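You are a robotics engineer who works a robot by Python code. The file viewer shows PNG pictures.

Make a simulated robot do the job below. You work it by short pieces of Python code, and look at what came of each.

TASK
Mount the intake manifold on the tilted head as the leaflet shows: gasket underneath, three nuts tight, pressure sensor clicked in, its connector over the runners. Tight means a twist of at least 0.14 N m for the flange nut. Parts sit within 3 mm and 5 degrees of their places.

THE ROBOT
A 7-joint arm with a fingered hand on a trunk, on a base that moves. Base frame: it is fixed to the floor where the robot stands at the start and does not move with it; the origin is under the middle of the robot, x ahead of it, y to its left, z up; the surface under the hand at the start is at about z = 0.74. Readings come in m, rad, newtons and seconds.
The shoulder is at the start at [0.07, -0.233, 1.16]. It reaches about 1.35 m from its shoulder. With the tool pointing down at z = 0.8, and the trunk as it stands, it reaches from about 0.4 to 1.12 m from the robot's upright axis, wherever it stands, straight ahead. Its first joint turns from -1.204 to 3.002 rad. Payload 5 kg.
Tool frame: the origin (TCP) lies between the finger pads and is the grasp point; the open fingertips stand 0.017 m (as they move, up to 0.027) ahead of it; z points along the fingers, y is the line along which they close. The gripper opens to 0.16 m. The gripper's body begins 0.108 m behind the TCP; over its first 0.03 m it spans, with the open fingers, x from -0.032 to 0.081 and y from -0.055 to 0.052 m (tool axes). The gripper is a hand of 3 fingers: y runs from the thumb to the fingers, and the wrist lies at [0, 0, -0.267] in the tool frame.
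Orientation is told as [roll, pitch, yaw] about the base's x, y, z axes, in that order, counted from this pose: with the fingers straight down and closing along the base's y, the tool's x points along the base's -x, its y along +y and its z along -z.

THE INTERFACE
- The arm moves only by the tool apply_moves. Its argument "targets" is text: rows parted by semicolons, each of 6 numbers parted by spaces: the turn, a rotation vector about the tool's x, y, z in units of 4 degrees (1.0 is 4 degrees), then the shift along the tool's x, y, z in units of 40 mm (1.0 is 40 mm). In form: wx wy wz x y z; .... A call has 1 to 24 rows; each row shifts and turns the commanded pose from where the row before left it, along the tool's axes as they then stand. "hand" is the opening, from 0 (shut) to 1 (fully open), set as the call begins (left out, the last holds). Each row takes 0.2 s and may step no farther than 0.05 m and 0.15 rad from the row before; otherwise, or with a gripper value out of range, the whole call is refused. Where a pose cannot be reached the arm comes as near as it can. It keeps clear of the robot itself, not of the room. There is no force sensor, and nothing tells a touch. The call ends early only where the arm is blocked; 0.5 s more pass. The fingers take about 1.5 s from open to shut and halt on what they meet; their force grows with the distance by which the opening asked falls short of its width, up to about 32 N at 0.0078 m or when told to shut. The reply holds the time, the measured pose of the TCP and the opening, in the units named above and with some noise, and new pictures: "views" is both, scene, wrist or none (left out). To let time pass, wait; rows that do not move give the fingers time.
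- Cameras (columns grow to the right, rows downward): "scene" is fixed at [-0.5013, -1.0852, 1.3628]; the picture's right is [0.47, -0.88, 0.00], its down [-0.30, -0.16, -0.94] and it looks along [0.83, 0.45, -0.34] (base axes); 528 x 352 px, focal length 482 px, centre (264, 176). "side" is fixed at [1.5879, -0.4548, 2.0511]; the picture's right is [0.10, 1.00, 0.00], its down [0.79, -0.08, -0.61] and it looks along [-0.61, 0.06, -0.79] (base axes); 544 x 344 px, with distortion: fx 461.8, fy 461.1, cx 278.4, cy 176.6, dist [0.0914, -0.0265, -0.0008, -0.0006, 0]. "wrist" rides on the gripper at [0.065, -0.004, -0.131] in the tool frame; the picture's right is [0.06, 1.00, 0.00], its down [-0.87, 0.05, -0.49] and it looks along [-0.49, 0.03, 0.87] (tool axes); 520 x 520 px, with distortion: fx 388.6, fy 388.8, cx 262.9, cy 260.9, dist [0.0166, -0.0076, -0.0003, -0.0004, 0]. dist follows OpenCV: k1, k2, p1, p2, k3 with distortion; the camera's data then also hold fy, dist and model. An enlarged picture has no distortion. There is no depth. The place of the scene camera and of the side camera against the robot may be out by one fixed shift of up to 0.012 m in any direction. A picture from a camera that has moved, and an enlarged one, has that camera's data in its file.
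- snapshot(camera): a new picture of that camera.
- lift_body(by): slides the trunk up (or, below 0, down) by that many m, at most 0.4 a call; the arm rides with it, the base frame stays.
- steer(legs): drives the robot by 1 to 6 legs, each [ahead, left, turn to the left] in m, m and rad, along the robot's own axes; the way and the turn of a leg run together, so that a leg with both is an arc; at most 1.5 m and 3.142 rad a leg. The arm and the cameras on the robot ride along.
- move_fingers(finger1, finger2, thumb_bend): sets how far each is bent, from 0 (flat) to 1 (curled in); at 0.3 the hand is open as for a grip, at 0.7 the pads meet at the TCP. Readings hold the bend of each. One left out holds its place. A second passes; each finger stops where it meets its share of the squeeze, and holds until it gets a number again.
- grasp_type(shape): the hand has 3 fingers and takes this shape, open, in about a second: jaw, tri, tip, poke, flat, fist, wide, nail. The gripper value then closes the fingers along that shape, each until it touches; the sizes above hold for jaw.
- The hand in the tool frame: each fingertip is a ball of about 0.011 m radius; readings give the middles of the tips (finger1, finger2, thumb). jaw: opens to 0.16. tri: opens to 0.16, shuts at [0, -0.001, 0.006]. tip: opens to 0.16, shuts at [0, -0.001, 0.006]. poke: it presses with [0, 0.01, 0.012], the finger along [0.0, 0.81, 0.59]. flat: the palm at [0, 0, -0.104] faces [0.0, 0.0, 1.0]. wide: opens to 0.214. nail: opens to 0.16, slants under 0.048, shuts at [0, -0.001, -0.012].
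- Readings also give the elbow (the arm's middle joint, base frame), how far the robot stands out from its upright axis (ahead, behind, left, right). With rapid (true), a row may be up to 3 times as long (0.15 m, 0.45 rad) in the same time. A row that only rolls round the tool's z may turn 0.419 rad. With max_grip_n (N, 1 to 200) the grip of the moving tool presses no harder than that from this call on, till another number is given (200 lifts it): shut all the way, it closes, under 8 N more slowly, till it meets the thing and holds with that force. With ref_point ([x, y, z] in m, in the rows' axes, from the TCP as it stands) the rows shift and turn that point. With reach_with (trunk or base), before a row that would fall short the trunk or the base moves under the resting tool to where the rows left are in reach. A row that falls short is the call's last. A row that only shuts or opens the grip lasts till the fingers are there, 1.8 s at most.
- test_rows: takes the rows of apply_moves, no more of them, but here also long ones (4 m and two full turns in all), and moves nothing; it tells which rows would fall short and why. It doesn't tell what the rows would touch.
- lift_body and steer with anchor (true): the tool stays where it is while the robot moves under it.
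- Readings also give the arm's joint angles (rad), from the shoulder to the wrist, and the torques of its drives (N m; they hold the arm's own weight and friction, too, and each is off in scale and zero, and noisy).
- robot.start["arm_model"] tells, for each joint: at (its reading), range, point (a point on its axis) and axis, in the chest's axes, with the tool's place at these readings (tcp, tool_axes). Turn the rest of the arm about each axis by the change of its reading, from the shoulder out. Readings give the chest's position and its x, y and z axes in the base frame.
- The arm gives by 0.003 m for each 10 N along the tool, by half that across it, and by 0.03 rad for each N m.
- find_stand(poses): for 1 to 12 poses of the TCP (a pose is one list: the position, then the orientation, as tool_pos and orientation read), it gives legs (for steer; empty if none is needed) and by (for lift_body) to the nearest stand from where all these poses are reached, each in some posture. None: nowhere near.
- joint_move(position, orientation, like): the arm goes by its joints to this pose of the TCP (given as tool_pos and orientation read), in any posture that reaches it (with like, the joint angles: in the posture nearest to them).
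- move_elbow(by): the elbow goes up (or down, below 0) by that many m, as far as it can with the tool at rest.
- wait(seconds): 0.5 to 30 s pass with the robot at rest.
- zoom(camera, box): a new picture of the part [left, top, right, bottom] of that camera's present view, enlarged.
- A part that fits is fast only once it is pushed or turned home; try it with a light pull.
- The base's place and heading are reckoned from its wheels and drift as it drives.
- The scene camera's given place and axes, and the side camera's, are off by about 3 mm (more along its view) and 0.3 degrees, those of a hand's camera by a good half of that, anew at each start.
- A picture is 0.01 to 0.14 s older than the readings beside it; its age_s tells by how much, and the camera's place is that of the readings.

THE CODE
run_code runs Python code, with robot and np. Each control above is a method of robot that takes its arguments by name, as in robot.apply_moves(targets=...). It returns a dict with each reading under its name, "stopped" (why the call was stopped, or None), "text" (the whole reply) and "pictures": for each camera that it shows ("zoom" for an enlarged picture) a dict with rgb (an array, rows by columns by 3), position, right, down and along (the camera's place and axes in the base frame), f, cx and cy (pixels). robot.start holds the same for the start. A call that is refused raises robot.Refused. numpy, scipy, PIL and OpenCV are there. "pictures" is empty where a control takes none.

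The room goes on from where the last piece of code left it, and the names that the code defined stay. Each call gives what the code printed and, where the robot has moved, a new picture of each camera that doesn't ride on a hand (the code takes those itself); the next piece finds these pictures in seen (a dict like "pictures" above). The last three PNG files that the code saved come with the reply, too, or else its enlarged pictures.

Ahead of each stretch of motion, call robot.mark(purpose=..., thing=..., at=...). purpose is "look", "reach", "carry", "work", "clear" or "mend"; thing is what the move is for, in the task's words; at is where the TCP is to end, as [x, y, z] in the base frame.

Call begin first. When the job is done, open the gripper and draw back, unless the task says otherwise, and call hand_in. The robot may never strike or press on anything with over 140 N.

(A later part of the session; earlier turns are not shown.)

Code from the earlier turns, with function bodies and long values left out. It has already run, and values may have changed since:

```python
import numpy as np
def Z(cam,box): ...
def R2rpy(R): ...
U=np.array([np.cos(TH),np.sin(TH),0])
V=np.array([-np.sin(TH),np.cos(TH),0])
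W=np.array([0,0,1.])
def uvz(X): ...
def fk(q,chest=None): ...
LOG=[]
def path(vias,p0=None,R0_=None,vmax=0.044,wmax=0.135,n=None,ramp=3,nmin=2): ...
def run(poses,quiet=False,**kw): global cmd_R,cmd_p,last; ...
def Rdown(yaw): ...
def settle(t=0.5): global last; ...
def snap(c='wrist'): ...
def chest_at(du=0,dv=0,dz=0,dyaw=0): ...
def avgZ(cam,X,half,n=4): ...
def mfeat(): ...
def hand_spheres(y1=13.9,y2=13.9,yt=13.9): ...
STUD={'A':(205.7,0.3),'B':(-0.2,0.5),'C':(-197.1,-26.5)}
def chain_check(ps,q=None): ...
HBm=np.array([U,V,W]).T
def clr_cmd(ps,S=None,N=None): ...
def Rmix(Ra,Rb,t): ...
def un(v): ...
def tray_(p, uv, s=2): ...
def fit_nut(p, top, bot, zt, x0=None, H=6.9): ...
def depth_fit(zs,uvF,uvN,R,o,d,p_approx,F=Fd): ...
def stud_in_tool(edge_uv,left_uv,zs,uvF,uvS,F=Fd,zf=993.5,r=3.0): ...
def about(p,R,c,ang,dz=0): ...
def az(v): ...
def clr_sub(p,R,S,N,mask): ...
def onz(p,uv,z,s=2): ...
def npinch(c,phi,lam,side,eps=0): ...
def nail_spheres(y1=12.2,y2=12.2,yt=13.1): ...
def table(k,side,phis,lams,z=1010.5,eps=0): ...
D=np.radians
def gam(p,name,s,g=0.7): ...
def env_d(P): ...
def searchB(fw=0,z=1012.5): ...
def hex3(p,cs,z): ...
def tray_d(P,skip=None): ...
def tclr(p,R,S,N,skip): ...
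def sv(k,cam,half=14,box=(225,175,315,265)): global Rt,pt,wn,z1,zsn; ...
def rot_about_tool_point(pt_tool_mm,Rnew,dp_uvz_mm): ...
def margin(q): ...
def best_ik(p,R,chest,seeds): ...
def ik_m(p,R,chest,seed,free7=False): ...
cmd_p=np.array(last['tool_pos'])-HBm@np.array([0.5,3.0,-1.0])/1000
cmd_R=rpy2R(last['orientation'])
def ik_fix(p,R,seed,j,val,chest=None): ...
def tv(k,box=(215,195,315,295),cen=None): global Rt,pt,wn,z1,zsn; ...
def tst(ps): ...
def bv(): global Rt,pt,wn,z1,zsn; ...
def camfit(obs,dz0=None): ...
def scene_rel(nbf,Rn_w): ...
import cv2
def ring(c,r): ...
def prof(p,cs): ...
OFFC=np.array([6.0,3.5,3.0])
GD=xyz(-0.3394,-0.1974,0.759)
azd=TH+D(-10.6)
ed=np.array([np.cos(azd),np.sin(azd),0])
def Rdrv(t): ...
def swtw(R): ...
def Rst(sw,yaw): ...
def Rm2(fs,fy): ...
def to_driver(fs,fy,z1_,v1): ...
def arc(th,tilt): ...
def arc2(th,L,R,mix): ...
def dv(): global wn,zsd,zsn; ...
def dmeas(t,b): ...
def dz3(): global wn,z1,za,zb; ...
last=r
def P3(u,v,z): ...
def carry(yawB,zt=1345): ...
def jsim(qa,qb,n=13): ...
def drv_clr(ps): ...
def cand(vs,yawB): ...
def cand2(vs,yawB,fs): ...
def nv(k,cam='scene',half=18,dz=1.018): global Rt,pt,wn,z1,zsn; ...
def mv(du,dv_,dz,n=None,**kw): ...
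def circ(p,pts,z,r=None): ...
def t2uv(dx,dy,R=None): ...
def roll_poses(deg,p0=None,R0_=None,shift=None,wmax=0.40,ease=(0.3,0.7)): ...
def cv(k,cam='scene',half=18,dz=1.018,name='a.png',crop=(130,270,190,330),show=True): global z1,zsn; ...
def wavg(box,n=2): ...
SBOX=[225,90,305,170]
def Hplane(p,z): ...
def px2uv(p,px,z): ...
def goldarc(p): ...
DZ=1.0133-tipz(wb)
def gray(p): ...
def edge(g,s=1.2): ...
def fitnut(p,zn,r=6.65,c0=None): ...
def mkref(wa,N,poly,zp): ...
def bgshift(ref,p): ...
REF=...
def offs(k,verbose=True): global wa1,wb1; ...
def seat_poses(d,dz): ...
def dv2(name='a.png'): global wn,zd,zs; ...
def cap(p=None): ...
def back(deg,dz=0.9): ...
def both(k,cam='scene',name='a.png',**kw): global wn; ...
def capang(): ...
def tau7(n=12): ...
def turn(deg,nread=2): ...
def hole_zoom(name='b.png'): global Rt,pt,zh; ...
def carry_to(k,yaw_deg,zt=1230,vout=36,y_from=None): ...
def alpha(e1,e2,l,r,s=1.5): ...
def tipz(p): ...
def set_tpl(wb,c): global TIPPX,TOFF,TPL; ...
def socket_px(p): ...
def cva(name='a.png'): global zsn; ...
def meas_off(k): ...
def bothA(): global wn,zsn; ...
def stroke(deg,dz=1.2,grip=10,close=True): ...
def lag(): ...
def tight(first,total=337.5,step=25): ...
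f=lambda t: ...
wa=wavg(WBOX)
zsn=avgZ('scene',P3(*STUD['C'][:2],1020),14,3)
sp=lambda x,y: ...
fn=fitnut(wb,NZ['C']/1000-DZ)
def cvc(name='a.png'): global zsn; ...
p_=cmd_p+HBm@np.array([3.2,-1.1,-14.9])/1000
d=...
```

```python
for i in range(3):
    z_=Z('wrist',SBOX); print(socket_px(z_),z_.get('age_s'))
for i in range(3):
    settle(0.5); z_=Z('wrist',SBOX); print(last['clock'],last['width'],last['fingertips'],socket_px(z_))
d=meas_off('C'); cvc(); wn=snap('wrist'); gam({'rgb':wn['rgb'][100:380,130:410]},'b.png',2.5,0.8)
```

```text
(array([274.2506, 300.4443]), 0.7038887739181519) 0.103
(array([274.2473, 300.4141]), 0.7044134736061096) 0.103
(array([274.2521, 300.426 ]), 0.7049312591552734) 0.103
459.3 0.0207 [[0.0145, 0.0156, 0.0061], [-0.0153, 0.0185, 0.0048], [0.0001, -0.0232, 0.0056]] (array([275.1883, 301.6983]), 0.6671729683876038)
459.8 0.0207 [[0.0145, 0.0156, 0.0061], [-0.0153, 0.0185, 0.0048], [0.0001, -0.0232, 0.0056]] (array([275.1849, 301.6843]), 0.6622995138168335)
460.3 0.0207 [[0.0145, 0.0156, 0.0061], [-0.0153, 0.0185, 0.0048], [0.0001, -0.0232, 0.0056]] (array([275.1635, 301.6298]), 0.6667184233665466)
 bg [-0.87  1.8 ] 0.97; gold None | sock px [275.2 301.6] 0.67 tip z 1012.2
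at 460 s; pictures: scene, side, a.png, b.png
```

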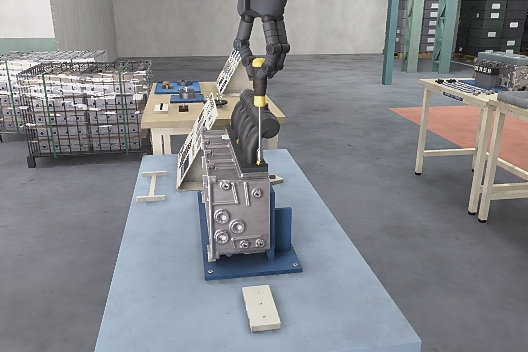

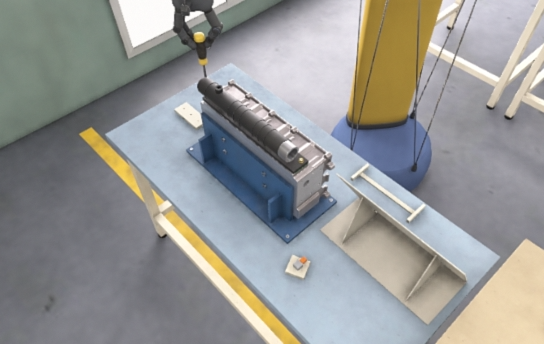

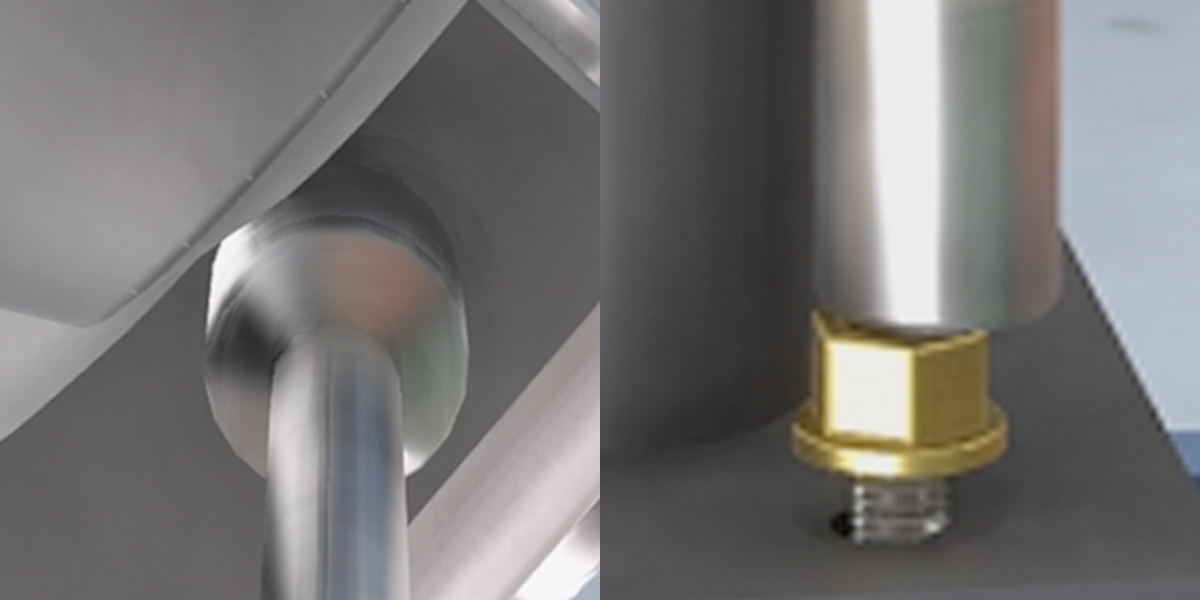

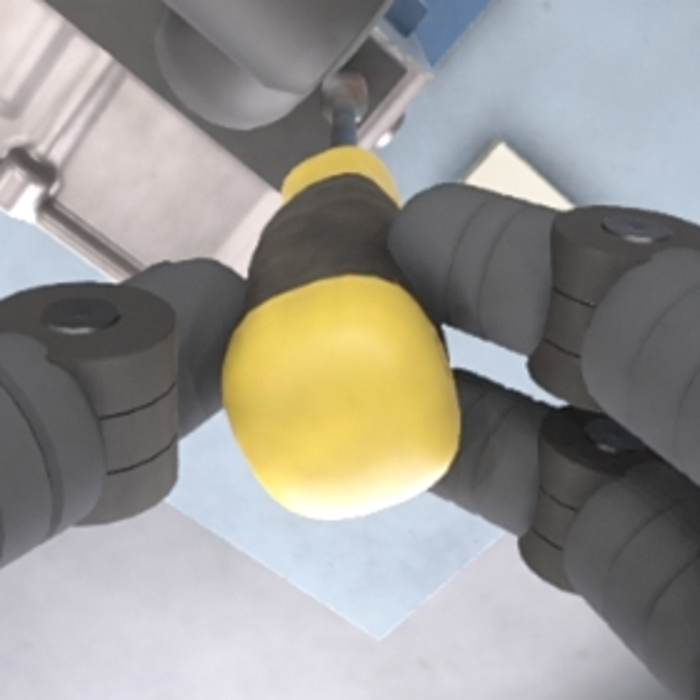

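```python
mv(-0.7,1.8,0,n=2,quiet=True); d=meas_off('C')+[-0.15,0.25]; print(d)
if np.linalg.norm(d)<0.55:
    robot.mark(purpose='work',thing='left flange nut',at=[float(x) for x in cmd_p-W*0.007])
    mv(0,0,-3.2,n=2); d=meas_off('C')
cvc()
```

```text
bg [-0.34  0.65] 0.98; gold None | sock px [275.3 301.3] 0.46 tip z 1011.7
[-0.489   0.8968]
at 461 s; pictures: scene, side, a.png
```

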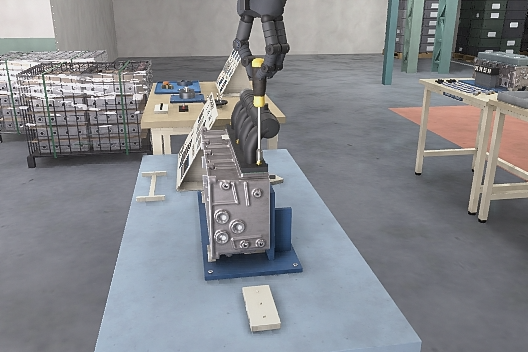

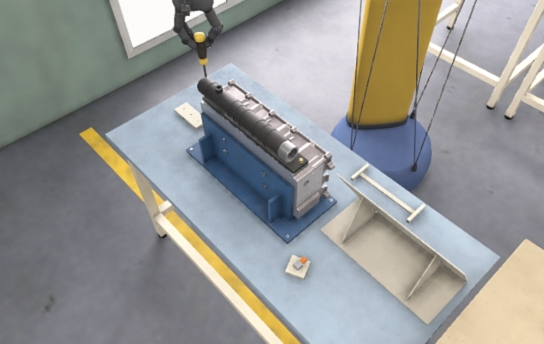

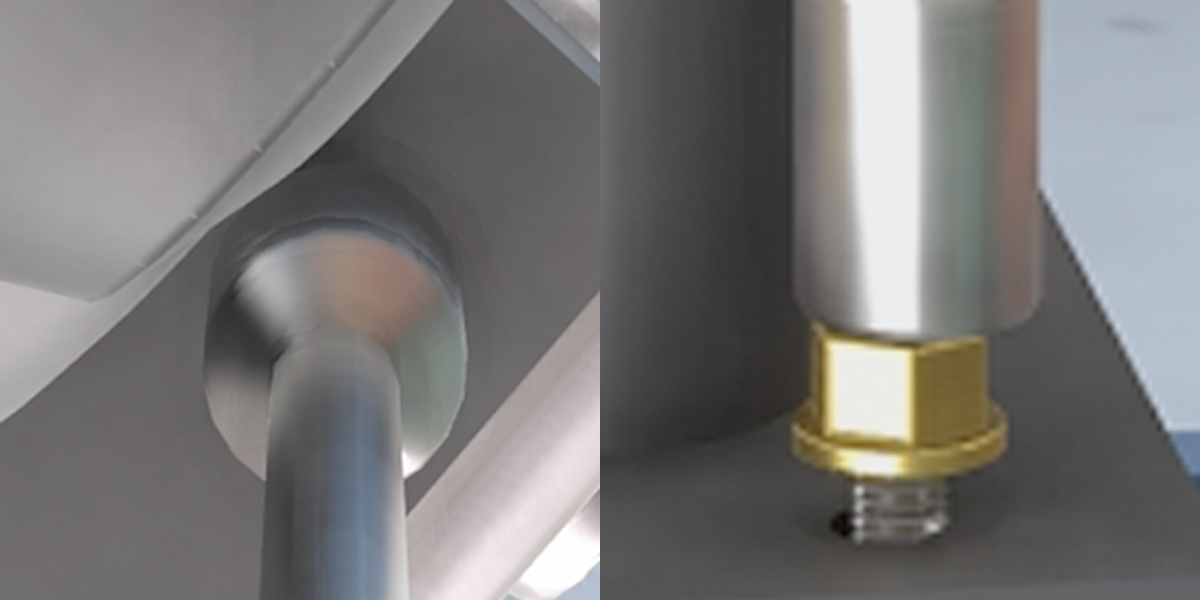

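```python
mv(-0.4,1.0,0,n=2,quiet=True); d=meas_off('C')+[-0.15,0.4]; print(d)
if np.linalg.norm(d)<0.55:
    robot.mark(purpose='work',thing='left flange nut',at=[float(x) for x in cmd_p-W*0.007])
    mv(0,0,-3.0,n=2); d=meas_off('C')
cvc()
```

```text
bg [ 0.09 -0.12] 0.97; gold None | sock px [278.7 291.7] 0.78 tip z 1012.2
[-0.0581  0.284 ]
t 462.8 stopped None uvz [-0.2014 -0.0287  1.2109] rpy [ -0.17   0.06 163.81] w 0.0207 | err mm [-0.42  3.55 -1.1 ] deg [ 0.15 -0.1  -0.19]
   q [0.079, 2.028, -0.541, 1.794, -1.03, 0.344, -2.691] elbow [0.0435, -0.4821, 1.7625] trunk [-0.921, 0.019]
   tips [[0.0145, 0.0156, 0.0061], [-0.0153, 0.0185, 0.0048], [0.0001, -0.0232, 0.0056]] tau [15.56, 47.65, 16.24, -4.84, 0.21, -0.34, 0.18]
 bg [ 0.48 -0.63] 0.99; gold None | sock px [272.  294.9] 0.82 tip z 1010.1
at 463 s; pictures: scene, side, a.png
```

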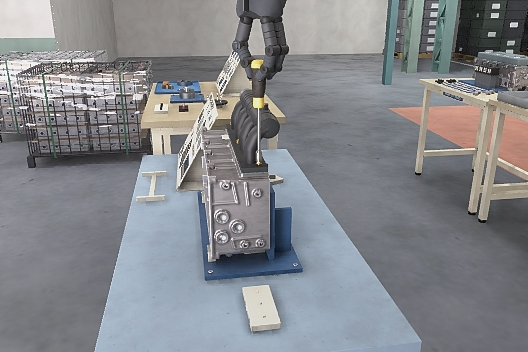

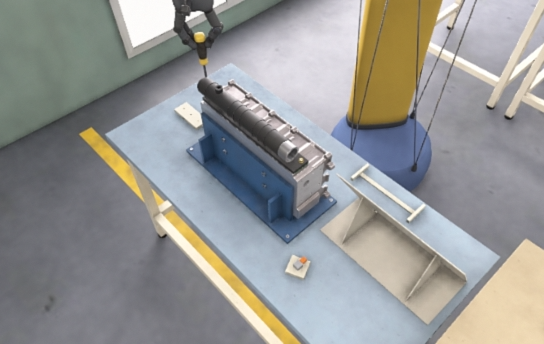

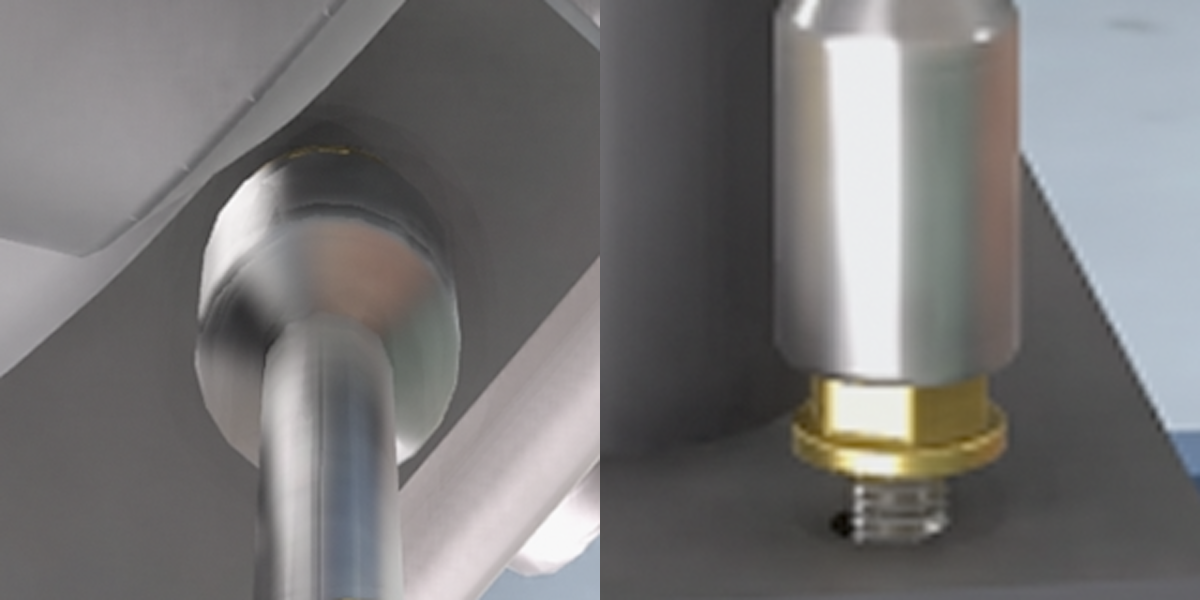

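```python
sh=cmd_R@np.array([-2.1,1.5,0])/1000
p1=cmd_p+sh-W*0.0044
rp=roll_poses(312,p0=p1); n=len(rp)
ps=[(cmd_p+sh*0.2-W*0.002,cmd_R),(cmd_p+sh*0.6-W*0.004,cmd_R)]+[(p_-W*0.001*(i+1)/n,R_) for i,(p_,R_) in enumerate(rp)]
t=tst(ps); print(t); assert t.startswith('every')
run(ps,rapid=True); print(cap())
def bothC():
    global wn
    wn=snap('wrist'); a=cv2.resize(wn['rgb'][100:380,130:410].astype(np.float32),(400,400),interpolation=cv2.INTER_CUBIC)
    z_=avgZ('scene',P3(*STUD['C'][:2],1020),14,2); b=cv2.resize(z_['rgb'][110:310,164:364].astype(np.float32),(400,400),interpolation=cv2.INTER_CUBIC)
    return np.clip(np.concatenate([a,b],1),0,255)
ims=[bothC()]
gam({'rgb':np.concatenate(ims,0)},'a.png',1,0.75)
```

```text
every row is in reach
t 467.0 stopped None uvz [-0.2028 -0.0277  1.2055] rpy [   0.17   -0.06 -147.82] w 0.0211 | err mm [ 0.69  3.8  -1.1 ] deg [-0.18 -0.04  0.18]
   q [0.497, 1.799, -0.651, 1.752, -1.396, 0.161, 2.648] elbow [0.0037, -0.5214, 1.639] trunk [-0.921, 0.019]
   tips [[0.0145, 0.0156, 0.0061], [-0.0153, 0.0185, 0.0048], [-0.0004, -0.0225, 0.0033]] tau [12.81, 41.09, 17.75, -1.84, 0.41, -0.06, 0.07]
(array([-3.2,  0.2]), 9451)
at 467 s; pictures: scene, side, a.png
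```

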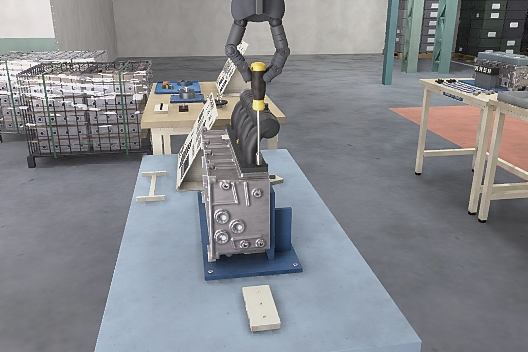

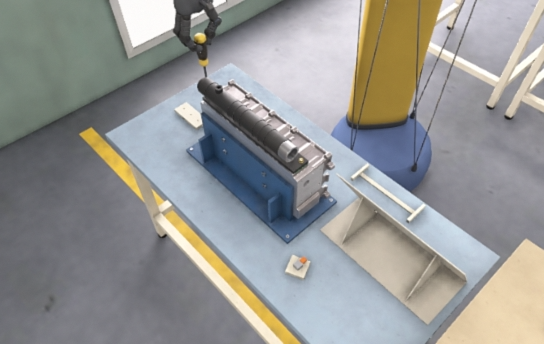

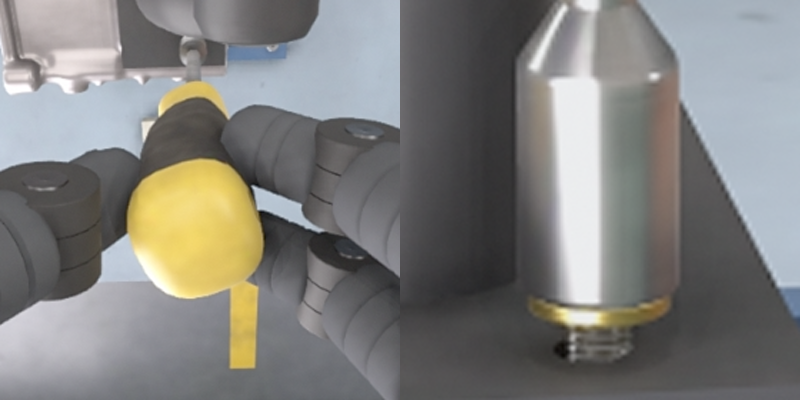

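```python
def cap(p=None):
    p=p or snap('wrist'); rgb=p['rgb'].astype(np.float32); g=(rgb[...,0]-rgb[...,2])/(rgb.sum(2)+20)
    m=(g>0.09).astype(np.uint8); m[:200]=0; m[:,:170]=0; m[:,370:]=0; m[350:]=0
    m=cv2.morphologyEx(cv2.morphologyEx(m,cv2.MORPH_CLOSE,np.ones((3,3),np.uint8)),cv2.MORPH_OPEN,cv2.getStructuringElement(cv2.MORPH_ELLIPSE,(31,31)))
    n,lab,st,ce=cv2.connectedComponentsWithStats(m); i=1+np.argmax(st[1:,4])
    hull=cv2.convexHull(np.argwhere(lab==i)[:,::-1].astype(np.int32)); M=cv2.moments(hull); c=np.array([M['m10'],M['m01']])/M['m00']
    return np.round([-(c[1]-262)/2.85,(c[0]-271.5)/3.2],1),int(M['m00'])
print(cap())
ims=[]
for i in range(4):
    back(337.5,dz=-0.25)
    c_,a_=cap()
    if np.linalg.norm(c_)>5 or not 6300<a_<9000: print('handle off'); ims.append(bothC()); break
    stroke(337.5); ims.append(bothC())
while len(ims)<4: ims.append(ims[-1]*0)
gam({'rgb':np.concatenate([np.concatenate(ims[:2],1),np.concatenate(ims[2:],1)],0)},'a.png',1,0.75)
```

```text
(array([ 1.5, -1.3]), 7358)
back t 471.9 None yaw -170.5 err [ 0.8  3.6 -0.9] q [-0.237, 2.306, -0.651, 1.831, -0.515, 0.485, -2.943] cap (array([ 1.9, -0.6]), 7096)
stroke t 476.9 None yaw -148.3 w 0.0241 err [ 1.   3.3 -1.4] q [0.297, 1.88, -0.567, 1.768, -1.26, 0.232, 2.684] tau7 0.34 cap (array([1. , 1.1]), 7663)
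back t 481.8 None yaw -170.2 err [ 0.8  3.2 -3.1] q [-0.41, 2.456, -0.757, 1.845, -0.178, 0.513, -2.803] cap (array([ 1.9, -0.9]), 7244)
stroke t 486.8 None yaw -148.3 w 0.0257 err [ 0.6  2.9 -2.6] q [0.311, 1.873, -0.578, 1.77, -1.264, 0.223, 2.686] tau7 0.08 cap (array([ 0.4, -0.2]), 7613)
back t 491.8 None yaw -170.4 err [-0.2  2.3 -1. ] q [-0.403, 2.447, -0.756, 1.843, -0.183, 0.511, -2.805] cap (array([ 1.1, -1.4]), 7221)
stroke t 496.7 None yaw -148.1 w 0.0225 err [ 1.5  3.7 -3. ] q [0.307, 1.874, -0.572, 1.768, -1.267, 0.23, 2.679] tau7 -0.05 cap (array([ 4.4, -0.3]), 7761)
back t 501.7 None yaw -170.3 err [ 0.1  2.1 -2.1] q [-0.401, 2.445, -0.75, 1.848, -0.195, 0.501, -2.808] cap (array([ 1.2, -1. ]), 7031)
stroke t 506.6 None yaw -148.2 w 0.0201 err [ 1.8  2.7 -2.7] q [0.319, 1.862, -0.578, 1.765, -1.278, 0.218, 2.677] tau7 0.09 cap (array([-0.4,  0.9]), 7662)
at 507 s; pictures: scene, side, a.png
```

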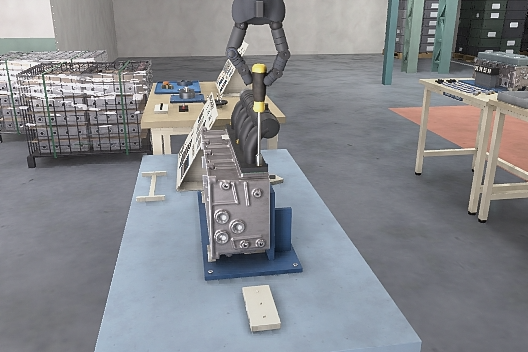

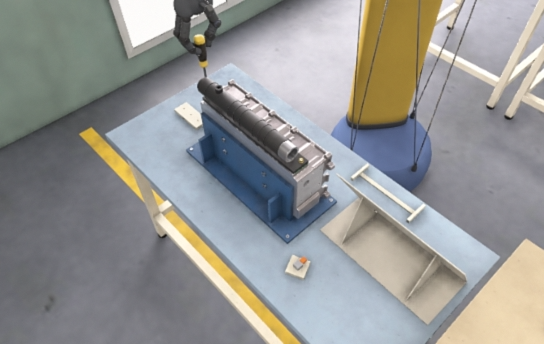

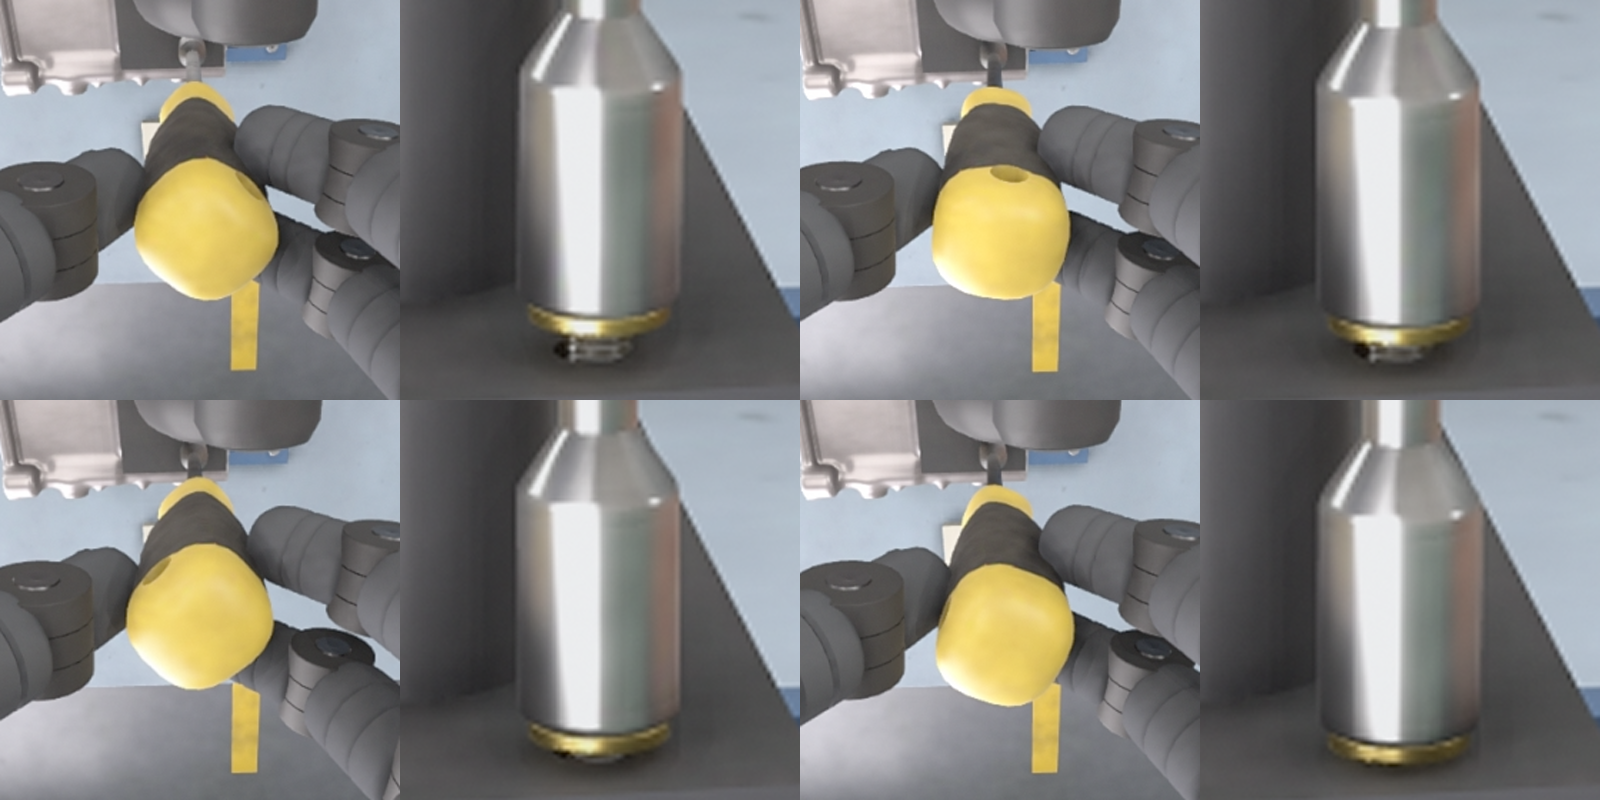

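```python
a1=capang()
back(337.5,dz=-0.6); print(a1,capang())
c_,a_=cap(); assert np.linalg.norm(c_)<5
tight(245,total=350,step=27)
gam({'rgb':bothC()},'a.png',1.4,0.75)
```

```text
back t 511.7 None yaw -170.4 err [ 0.2  4.6 -3.1] q [-0.391, 2.431, -0.742, 1.845, -0.22, 0.504, -2.819] cap (array([ 1.9, -0.6]), 7230)
(75.2, 1.029) (13.4, 0.504)
stroke t 516.1 None yaw -55.7 w 0.0196 err [ 2.4  4.1 -3.7] q [0.143, 1.967, -0.546, 1.789, -1.105, 0.293, 1.117] tau7 0.04 cap (array([-0.1,  2.8]), 7491)
 lag -0.19 angle (13.0, 0.496) (13.0, 0.794)
t 517.2 None yaw -82.5 lag -0.01 w 0.0196 q7 1.564 tau7 [0.32] handle angle 13.0 -> (12.7, 0.765) cap (array([0.5, 2.1]), 7839) [[0.0155, 0.0203, 0.0047], [-0.0145, 0.0203, 0.0051], [-0.0001, -0.0194, 0.0044]]
t 518.4 None yaw -109.1 lag 0.41 w 0.019 q7 2.014 tau7 [0.14] handle angle 12.7 -> (14.3, 0.757) cap (array([0.7, 2. ]), 7757) [[0.0149, 0.0195, 0.0058], [-0.0145, 0.0203, 0.0051], [-0.0001, -0.0194, 0.0044]]
t 519.5 None yaw -135.7 lag 0.77 w 0.0189 q7 2.466 tau7 [0.6] handle angle 14.3 -> (20.5, 1.213) cap (array([0.6, 1.9]), 7728) [[0.0149, 0.0195, 0.0058], [-0.0145, 0.0203, 0.0051], [-0.0001, -0.0194, 0.0044]]
turned 326 [0.68] 0.88
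at 520 s; pictures: scene, side, a.png
```

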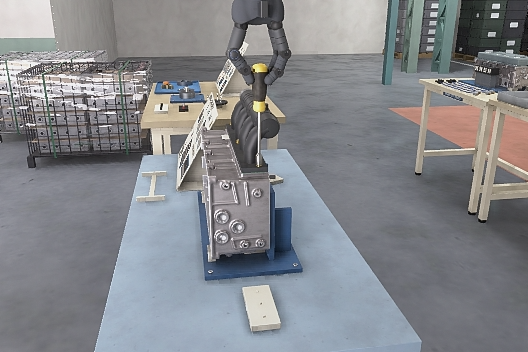

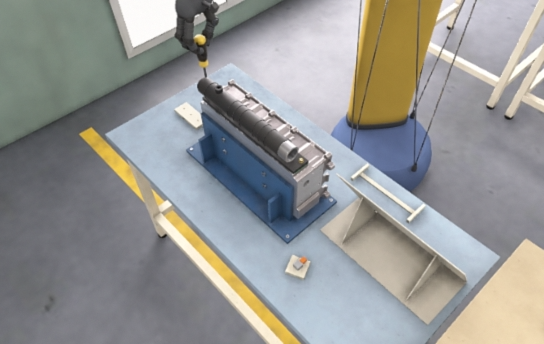

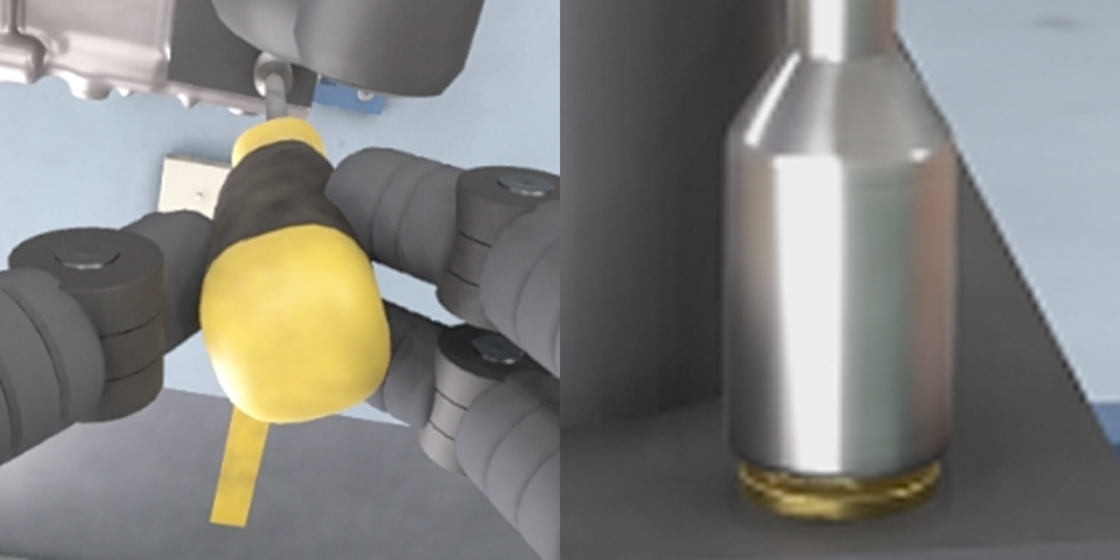

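```python
for L_ in LOG:
    if 268<L_['clock']<299: print(L_['clock'],np.round(uvz(np.array(L_['tool_pos']))*1000),np.round(np.degrees(L_['orientation']),1),L_['width'],L_['joint angles'],L_['trunk travel left (down, up)'],L_['robot x, y, heading'])
print(GD,np.degrees(azd),uvz(cmd_p),np.degrees(R2rpy(cmd_R)))
c_=cmd_p+HBm@OFFC/1000
zs=avgZ('scene',c_-W*0.085,56,2); gam(zs,'a.png',3,0.9)
zd=avgZ('side',c_,20,2); gam(zd,'b.png',2,0.9)
```

```text
268.7 [ -10.    8. 1025.] [ 29.   56.1 158.3] 0.0001 [0.456, 1.307, -0.955, 2.07, -1.237, -1.504, -1.901] [-0.921, 0.019] [-0.0401, 0.2589, -0.006]
270.4 [  -2.   -1. 1020.] [ 28.1  56.8 157.8] 0.0001 [0.909, 1.354, -1.518, 2.059, -0.951, -1.459, -2.016] [-0.921, 0.019] [-0.0401, 0.2589, -0.006]
271.7 [  -3.   -6. 1019.] [ 28.1  56.7 157.8] 0.0001 [1.0, 1.358, -1.627, 2.053, -0.897, -1.445, -2.044] [-0.921, 0.019] [-0.0401, 0.2589, -0.006]
272.8 [  -4.   -5. 1012.] [ 28.1  56.7 157.8] 0.0001 [1.065, 1.356, -1.719, 2.049, -0.845, -1.445, -2.065] [-0.921, 0.019] [-0.0401, 0.2589, -0.006]
276.6 [  -2.   48. 1049.] [ 28.2  56.7 157.8] 0.0045 [0.04, 1.321, -0.567, 2.194, -0.663, -1.578, -2.487] [-0.921, 0.019] [-0.0401, 0.2589, -0.006]
282.7 [-364. -195.  829.] [  0.1 -15.   26.5] 0.0493 [0.454, 1.374, -1.14, 0.773, -0.775, 0.536, -0.941] [-0.921, 0.019] [-0.0401, 0.2589, -0.006]
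283.6 [-364. -196.  829.] [  0.1 -15.   26.5] 0.1601 [0.454, 1.374, -1.14, 0.775, -0.775, 0.536, -0.941] [-0.921, 0.019] [-0.0401, 0.2589, -0.006]
286.3 [-348. -198.  764.] [  0.  -15.   26.5] 0.0504 [0.517, 1.225, -1.204, 0.565, -0.777, 0.567, -1.014] [-0.921, 0.019] [-0.0401, 0.2589, -0.006]
287.4 [-351. -197.  761.] [ 0.2 -8.1 26.6] 0.0397 [0.621, 1.199, -1.314, 0.541, -0.857, 0.475, -1.025] [-0.921, 0.019] [-0.0401, 0.2589, -0.006]
288.5 [-350. -198.  762.] [ 0.3 -7.8 26.6] 0.029 [0.623, 1.199, -1.316, 0.543, -0.86, 0.471, -1.025] [-0.921, 0.019] [-0.0401, 0.2589, -0.006]
291.1 [-339. -200.  819.] [-0.2 -8.9 26.7] 0.0273 [0.616, 1.325, -1.253, 0.754, -0.88, 0.408, -0.962] [-0.921, 0.019] [-0.0401, 0.2589, -0.006]
293.2 [-270. -212.  910.] [ -0.2 -12.   26.7] 0.027 [0.717, 1.415, -1.19, 0.941, -0.981, 0.33, -0.899] [-0.921, 0.019] [-0.0401, 0.2589, -0.006]
295.8 [-130. -222.  948.] [-4.4  2.2 26.6] 0.0281 [0.988, 1.234, -1.197, 0.946, -1.285, -0.129, -0.806] [-0.921, 0.019] [-0.0401, 0.2589, -0.006]
297.7 [ -97. -243.  945.] [-4.7  2.3 26.7] 0.0283 [1.038, 1.159, -1.206, 0.845, -1.297, -0.157, -0.84] [-0.921, 0.019] [-0.0401, 0.2589, -0.006]
298.6 [ -88. -242.  943.] [-4.9  4.3 26.6] 0.0283 [1.063, 1.126, -1.223, 0.81, -1.323, -0.19, -0.84] [-0.921, 0.019] [-0.0401, 0.2589, -0.006]
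[ 0.421  -0.7913  0.759 ] 26.599999999999998 [-0.2035 -0.0315  1.2029] [   0.     0.  -136.5]
at 520 s; pictures: a.png, b.png
```

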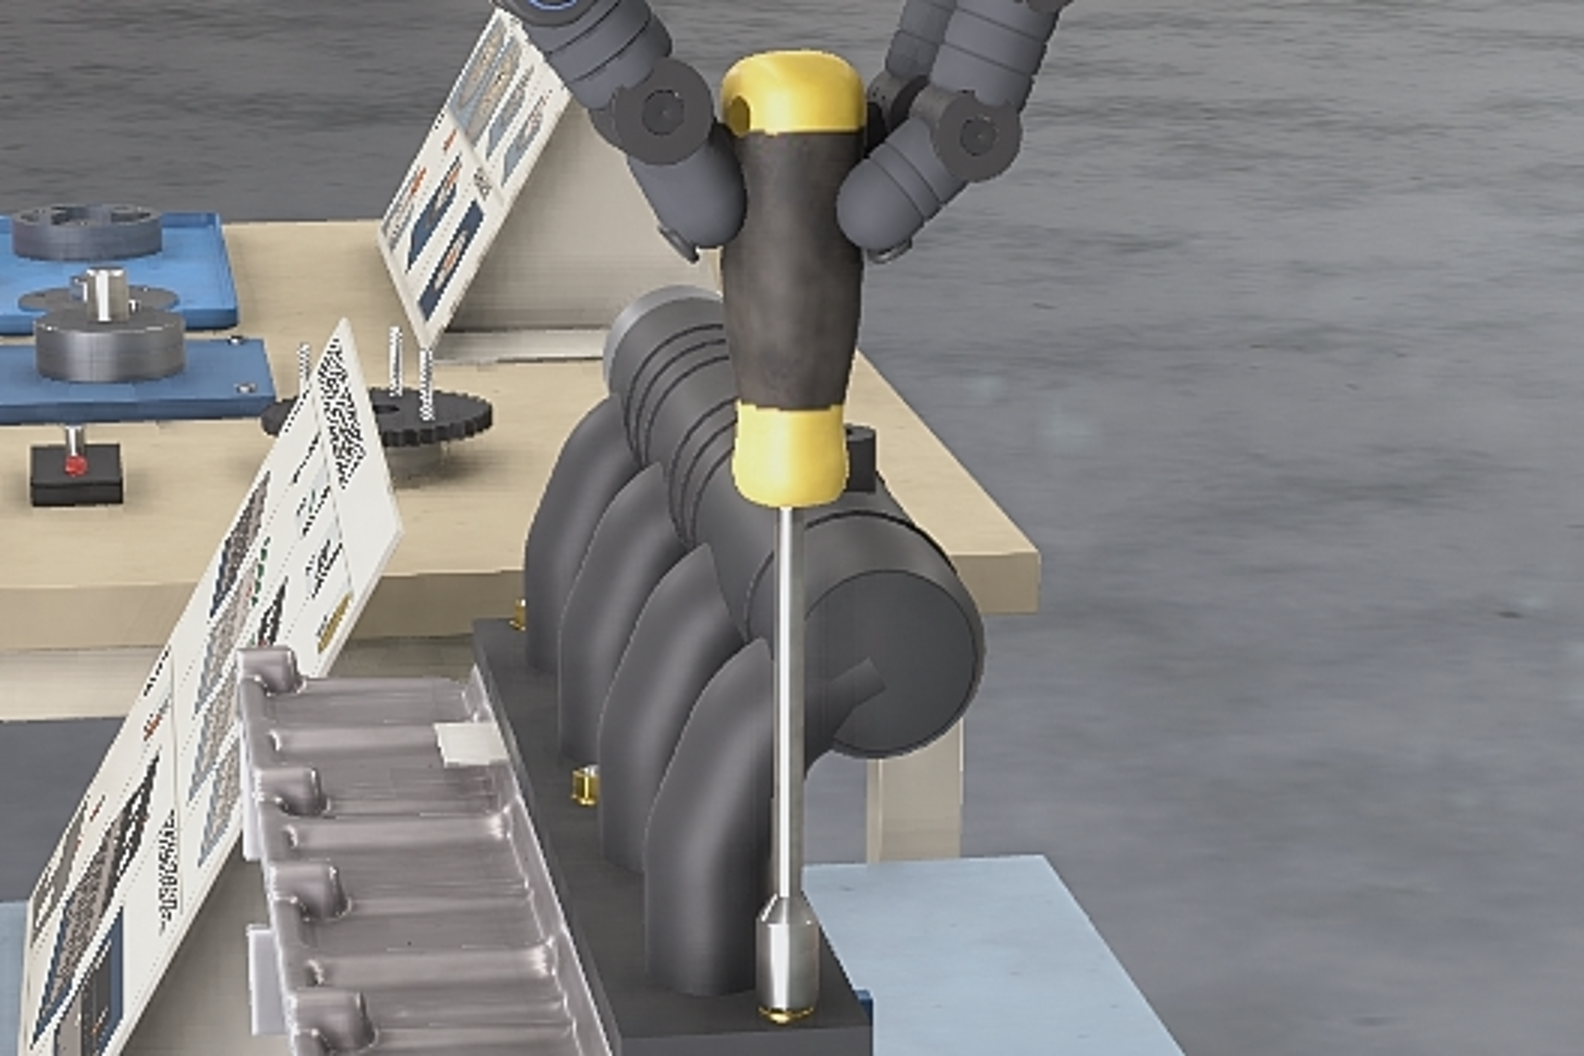

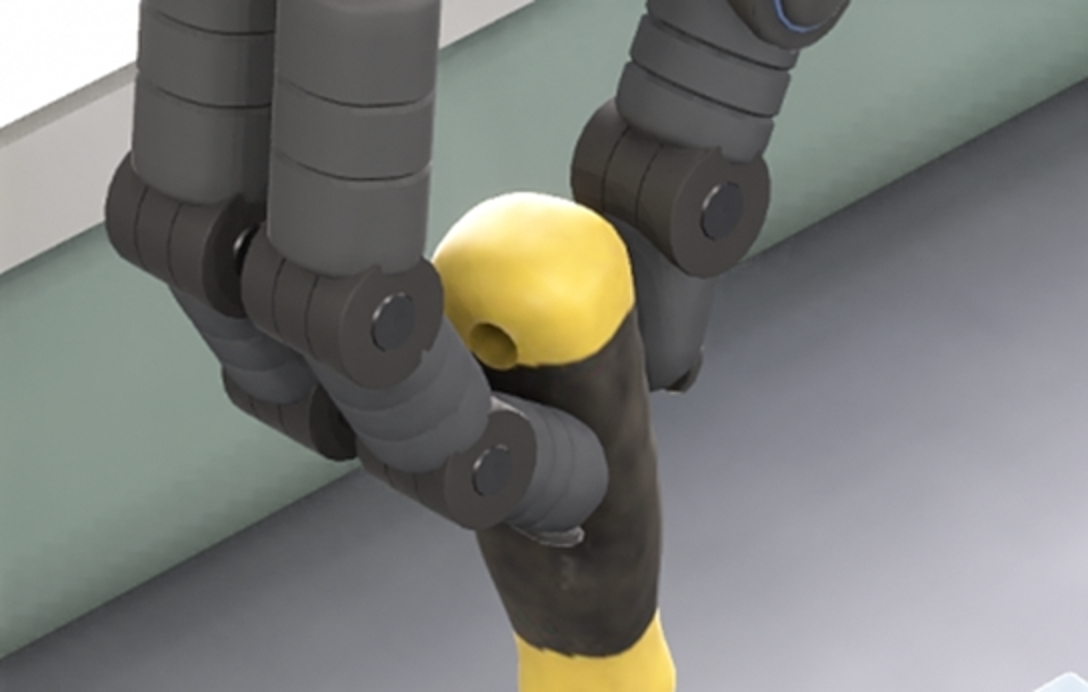

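```python
def azv(a): return U*np.cos(D(a))+V*np.sin(D(a))
def Rgrip(d,h1,th,opt):
    z=-h1*np.sin(D(th))+d*np.cos(D(th)); x=(-d*np.sin(D(th))-h1*np.cos(D(th)))*(1 if opt=='A' else -1)
    return np.c_[x,np.cross(z,x),z]
h1=azv(113); d_l=ed*np.cos(D(2.3))-W*np.sin(D(2.3)); h_l=W*np.cos(D(2.3))+ed*np.sin(D(2.3))
tipL=P3(-147.1,-231,750.3); Lg=178   # grip point from the tip
gN=P3(*STUD['C'][:2],1000.3+Lg); gL=tipL-d_l*Lg/1000
print(uvz(gL)*1000)
offc=HBm@np.array([6.5,5,3])/1000
seeds=[np.array(last['joint angles']),np.array([0.6,1.2,-1.3,0.55,-0.86,0.47,-1.0]),np.array([-0.4,2.1,0,1.0,-0.8,0.4,0]),np.array([0,1.6,0,2.0,-0.5,-1.2,0]),np.array([-1,1.9,0.8,1.0,-0.8,0.4,2])]
for th in (55,70,85):
  for opt in 'AB':
    Rn=Rgrip(-W,h1,th,opt); Rl=Rgrip(d_l,h_l,th,opt)
    for nm,g_,R_,dzs in (('nut',gN,Rn,(0,)),('bench',gL,Rl,(0,-0.15))):
      for dz in dzs:
        p_=g_-offc-R_@np.array([0,0,0.0055]); res={}
        for s in seeds:
            for q7 in (-2,0,2):
                s=s.copy(); s[6]=q7
                m,q=ik_m(p_,R_,chest_at(dz=dz),s)
                if m>0.02: res[tuple(np.round(q,1))]=round(m,2)
        print(th,opt,nm,dz,[(float(v),[float(x) for x in k]) for k,v in sorted(res.items(),key=lambda kv:-kv[1])[:3]])
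```

```text
[-321.9215 -198.283   757.4435]
55 A nut 0 [(0.33, [-0.1, 2.2, -1.2, 2.2, 0.6, -0.6, -2.7]), (0.33, [-0.2, 2.2, -1.2, 2.2, 0.6, -0.6, -2.7])]
55 A bench 0 [(0.44, [0.4, 1.2, -1.4, 0.5, -0.2, 1.0, -0.6])]
55 A bench -0.15 [(0.88, [0.2, 1.5, -1.0, 0.9, -0.3, 0.8, -0.6]), (0.87, [0.1, 1.5, -0.9, 0.9, -0.4, 0.8, -0.7]), (0.87, [0.1, 1.5, -0.8, 0.9, -0.4, 0.8, -0.7])]
55 B nut 0 [(0.35, [-0.6, 0.7, 1.1, 2.2, -1.0, -0.7, -0.1]), (0.33, [0.7, 2.1, -1.5, 2.2, 0.1, -0.5, 0.3]), (0.33, [0.4, 2.1, -1.4, 2.2, 0.3, -0.5, 0.4])]
55 B bench 0 [(0.35, [0.4, 1.1, -1.2, 0.4, -0.4, 1.0, 2.3])]
55 B bench -0.15 [(0.71, [-0.1, 1.4, -0.4, 0.8, -0.8, 0.7, 2.2]), (0.61, [-0.1, 1.4, -0.3, 0.8, -0.9, 0.7, 2.1]), (0.38, [-0.0, 1.3, -0.2, 0.7, -1.1, 0.5, 1.8])]
70 A nut 0 [(0.35, [-0.3, 0.3, 1.2, 2.2, -0.9, -0.6, 2.5]), (0.35, [-0.4, 0.4, 1.1, 2.2, -0.8, -0.6, 2.5]), (0.34, [-0.6, 0.4, 1.0, 2.2, -0.6, -0.6, 2.6])]
70 A bench 0 [(0.53, [0.6, 1.2, -1.5, 0.6, -0.6, 0.7, -0.8]), (0.51, [0.6, 1.2, -1.4, 0.5, -0.6, 0.7, -0.9]), (0.5, [0.6, 1.2, -1.4, 0.5, -0.7, 0.7, -0.9])]
70 A bench -0.15 [(0.66, [0.6, 1.5, -1.2, 0.9, -0.8, 0.5, -0.9]), (0.64, [0.5, 1.5, -1.2, 0.9, -0.8, 0.5, -0.9]), (0.64, [0.5, 1.5, -1.1, 0.9, -0.8, 0.5, -0.9])]
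70 B nut 0 [(0.36, [-0.0, 2.0, -1.3, 2.2, 1.1, -0.7, 0.0]), (0.35, [0.4, 2.0, -1.6, 2.2, 0.9, -0.6, -0.0]), (0.35, [-0.4, 0.3, 1.1, 2.2, -0.8, -0.6, -0.6])]
70 B bench 0 [(0.45, [0.4, 0.8, 1.2, 0.5, -0.8, -1.3, 0.5]), (0.44, [0.6, 1.2, -1.3, 0.5, -0.8, 0.6, 2.1]), (0.43, [0.6, 1.2, -1.2, 0.5, -0.8, 0.6, 2.1])]
70 B bench -0.15 [(0.56, [0.3, 1.4, -0.8, 0.9, -0.9, 0.5, 2.2]), (0.51, [0.3, 1.4, -0.7, 0.9, -1.0, 0.4, 2.1]), (0.46, [0.2, 1.4, -0.6, 0.9, -1.0, 0.4, 2.1])]
85 A nut 0 [(0.41, [-0.1, 0.1, 1.3, 2.1, -0.9, -0.4, 2.1]), (0.4, [-0.2, 0.1, 1.2, 2.1, -0.8, -0.4, 2.1]), (0.39, [-0.6, 0.4, 0.9, 2.1, -0.2, -0.3, 2.3])]
85 A bench 0 [(0.53, [0.8, 1.2, -1.7, 0.6, -0.8, 0.5, -0.8]), (0.5, [0.8, 1.2, -1.6, 0.5, -0.8, 0.5, -0.9]), (0.45, [0.8, 1.1, -1.5, 0.5, -0.9, 0.4, -1.0])]
85 A bench -0.15 [(0.42, [1.0, 1.4, -1.5, 0.9, -1.0, 0.3, -0.9]), (0.39, [0.9, 1.4, -1.4, 0.9, -1.1, 0.3, -1.0]), (0.34, [0.7, 1.4, -1.2, 0.8, -1.1, 0.2, -1.0])]
85 B nut 0 [(0.4, [-0.2, 0.1, 1.2, 2.1, -0.8, -0.4, -1.0]), (0.4, [-0.3, 0.2, 1.1, 2.1, -0.6, -0.4, -1.0]), (0.39, [-0.7, 0.4, 0.9, 2.1, -0.2, -0.3, -0.8])]
85 B bench 0 [(0.57, [0.3, 0.7, 1.0, 0.6, -0.7, -1.3, 0.6]), (0.44, [0.8, 1.1, -1.5, 0.5, -0.9, 0.4, 2.1]), (0.41, [0.7, 1.1, -1.4, 0.4, -0.9, 0.4, 2.1])]
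85 B bench -0.15 [(0.38, [0.9, 1.4, -1.4, 0.9, -1.1, 0.3, 2.2]), (0.34, [0.7, 1.4, -1.2, 0.8, -1.1, 0.2, 2.1]), (0.28, [0.6, 1.4, -0.9, 0.8, -1.2, 0.1, 2.1])]
at 520 s; pictures: none, as the robot has not moved
```

```python
TH_=75; Lg=183
axisN=cmd_p.copy()   # cmd-frame point on the nut axis
uN,vN,zN_=uvz(cmd_p)*1000
gNc=P3(uN,vN,1000.3+Lg-2.0)          # cmd frame (z offset about 2 mm here)
Rn=Rgrip(-W,h1,TH_,'B'); GP=np.array([0,0,0.007])
pn=gNc-Rn@GP
swn,yn=swtw(Rn); ya=R2rpy(cmd_R)[2]; print(np.degrees(yn),np.degrees(ya))
g0=cmd_p+cmd_R@GP
vias=[]
for t in np.linspace(0,1,9)[1:]:
    ty=min(1,t/0.7); ty=ty*(2-ty)*0.5+ty*0.5; ts=max(0,(t-0.15)/0.85)**1.3
    R_=Rst(swn*ts,ya+D(4)+(yn-ya-D(4))*ty); vias.append((g0+(gNc-g0)*t-R_@GP,R_))
ps=path(vias,p0=cmd_p,R0_=Rdown(ya+D(4)),ramp=2)
print(len(ps),tst(ps))
Sw,Nw=hand_spheres(43,43,43)
def hand_vs_driver(p_,R_,S,N):
    P=p_+(S[:,:3]/1000)@R_.T; z=np.clip(P[:,2],1.0,zN_/1000+0.030-0.010)
    d=np.linalg.norm(P-np.c_[np.tile(axisN[:2],(len(P),1)),z],axis=1)*1000-S[:,3]-np.where(z>1.118,17.5,4); i=np.argmin(d); return round(d[i],1),N[i]
cc=chain_check(ps)
for (p_,R_),c,cl in zip(ps,cc,clr_cmd(ps,Sw,Nw)): print(hand_vs_driver(p_,R_,Sw,Nw),round(cl[0]),cl[1],np.round(c,2),np.round(uvz(fk(c[:7])[2][3])*1000))
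```

```text
-29.799999999999997 -136.5
21 every row is in reach
(np.float64(14.2), 'th0') 77 plenum [ 0.27  1.87 -0.54  1.74 -1.27  0.23  2.35  0.  ] [-498.  260. 1674.]
(np.float64(14.2), 'th0') 76 plenum [ 0.26  1.87 -0.54  1.74 -1.26  0.24  2.24  0.  ] [-497.  260. 1677.]
(np.float64(14.2), 'th0') 76 plenum [ 0.24  1.88 -0.53  1.74 -1.25  0.24  2.11  0.  ] [-495.  260. 1681.]
(np.float64(14.2), 'th0') 75 plenum [ 0.23  1.89 -0.53  1.75 -1.24  0.25  1.98  0.  ] [-494.  260. 1685.]
(np.float64(14.1), 'th0') 75 plenum [ 0.24  1.9  -0.56  1.77 -1.19  0.24  1.86  0.  ] [-495.  265. 1694.]
(np.float64(14.2), 'th0') 75 plenum [ 0.25  1.92 -0.59  1.79 -1.14  0.23  1.75  0.  ] [-498.  270. 1703.]
(np.float64(14.2), 'th0') 76 plenum [ 0.26  1.94 -0.63  1.81 -1.09  0.22  1.63  0.  ] [-500.  276. 1711.]
(np.float64(14.2), 'th0') 77 plenum [ 0.29  1.97 -0.68  1.85 -1.02  0.18  1.53  0.  ] [-505.  286. 1722.]
(np.float64(14.1), 'th0') 78 plenum [ 0.32  2.   -0.74  1.89 -0.94  0.14  1.43  0.  ] [-511.  296. 1733.]
(np.float64(14.1), 'th0') 78 plenum [ 0.34  2.02 -0.79  1.93 -0.86  0.1   1.32  0.  ] [-516.  306. 1743.]
(np.float64(14.1), 'th0') 78 plenum [ 0.37  2.05 -0.86  1.98 -0.77  0.03  1.22  0.  ] [-522.  318. 1752.]
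(np.float64(14.1), 'th0') 78 plenum [ 0.4   2.07 -0.92  2.02 -0.67 -0.04  1.11  0.  ] [-529.  329. 1760.]
(np.float64(14.1), 'th0') 77 plenum [ 0.42  2.09 -0.99  2.06 -0.57 -0.12  1.    0.  ] [-535.  339. 1765.]
(np.float64(14.2), 'th0') 75 plenum [ 0.44  2.11 -1.06  2.1  -0.45 -0.21  0.87  0.  ] [-542.  349. 1768.]
(np.float64(14.2), 'th0') 73 plenum [ 0.47  2.12 -1.15  2.13 -0.31 -0.3   0.73  0.  ] [-549.  357. 1768.]
(np.float64(14.3), 'th0') 69 plenum [ 0.5   2.12 -1.26  2.17 -0.12 -0.41  0.58  0.  ] [-558.  362. 1761.]
(np.float64(14.2), 'th0') 66 plenum [ 0.54  2.1  -1.39  2.19  0.11 -0.51  0.42  0.  ] [-566.  362. 1745.]
(np.float64(14.2), 'th0') 64 plenum [ 0.57  2.06 -1.53  2.2   0.39 -0.58  0.24  0.  ] [-573.  355. 1721.]
(np.float64(14.2), 'th0') 61 plenum [ 0.6   2.   -1.66  2.19  0.69 -0.6   0.04  0.  ] [-574.  338. 1687.]
(np.float64(14.2), 'th0') 59 plenum [ 0.62  1.94 -1.76  2.17  0.92 -0.6  -0.1   0.  ] [-570.  322. 1657.]
(np.float64(14.2), 'th0') 58 plenum [ 0.62  1.91 -1.78  2.16  0.99 -0.59 -0.14  0.  ] [-568.  316. 1646.]
at 520 s; pictures: scene, side
```

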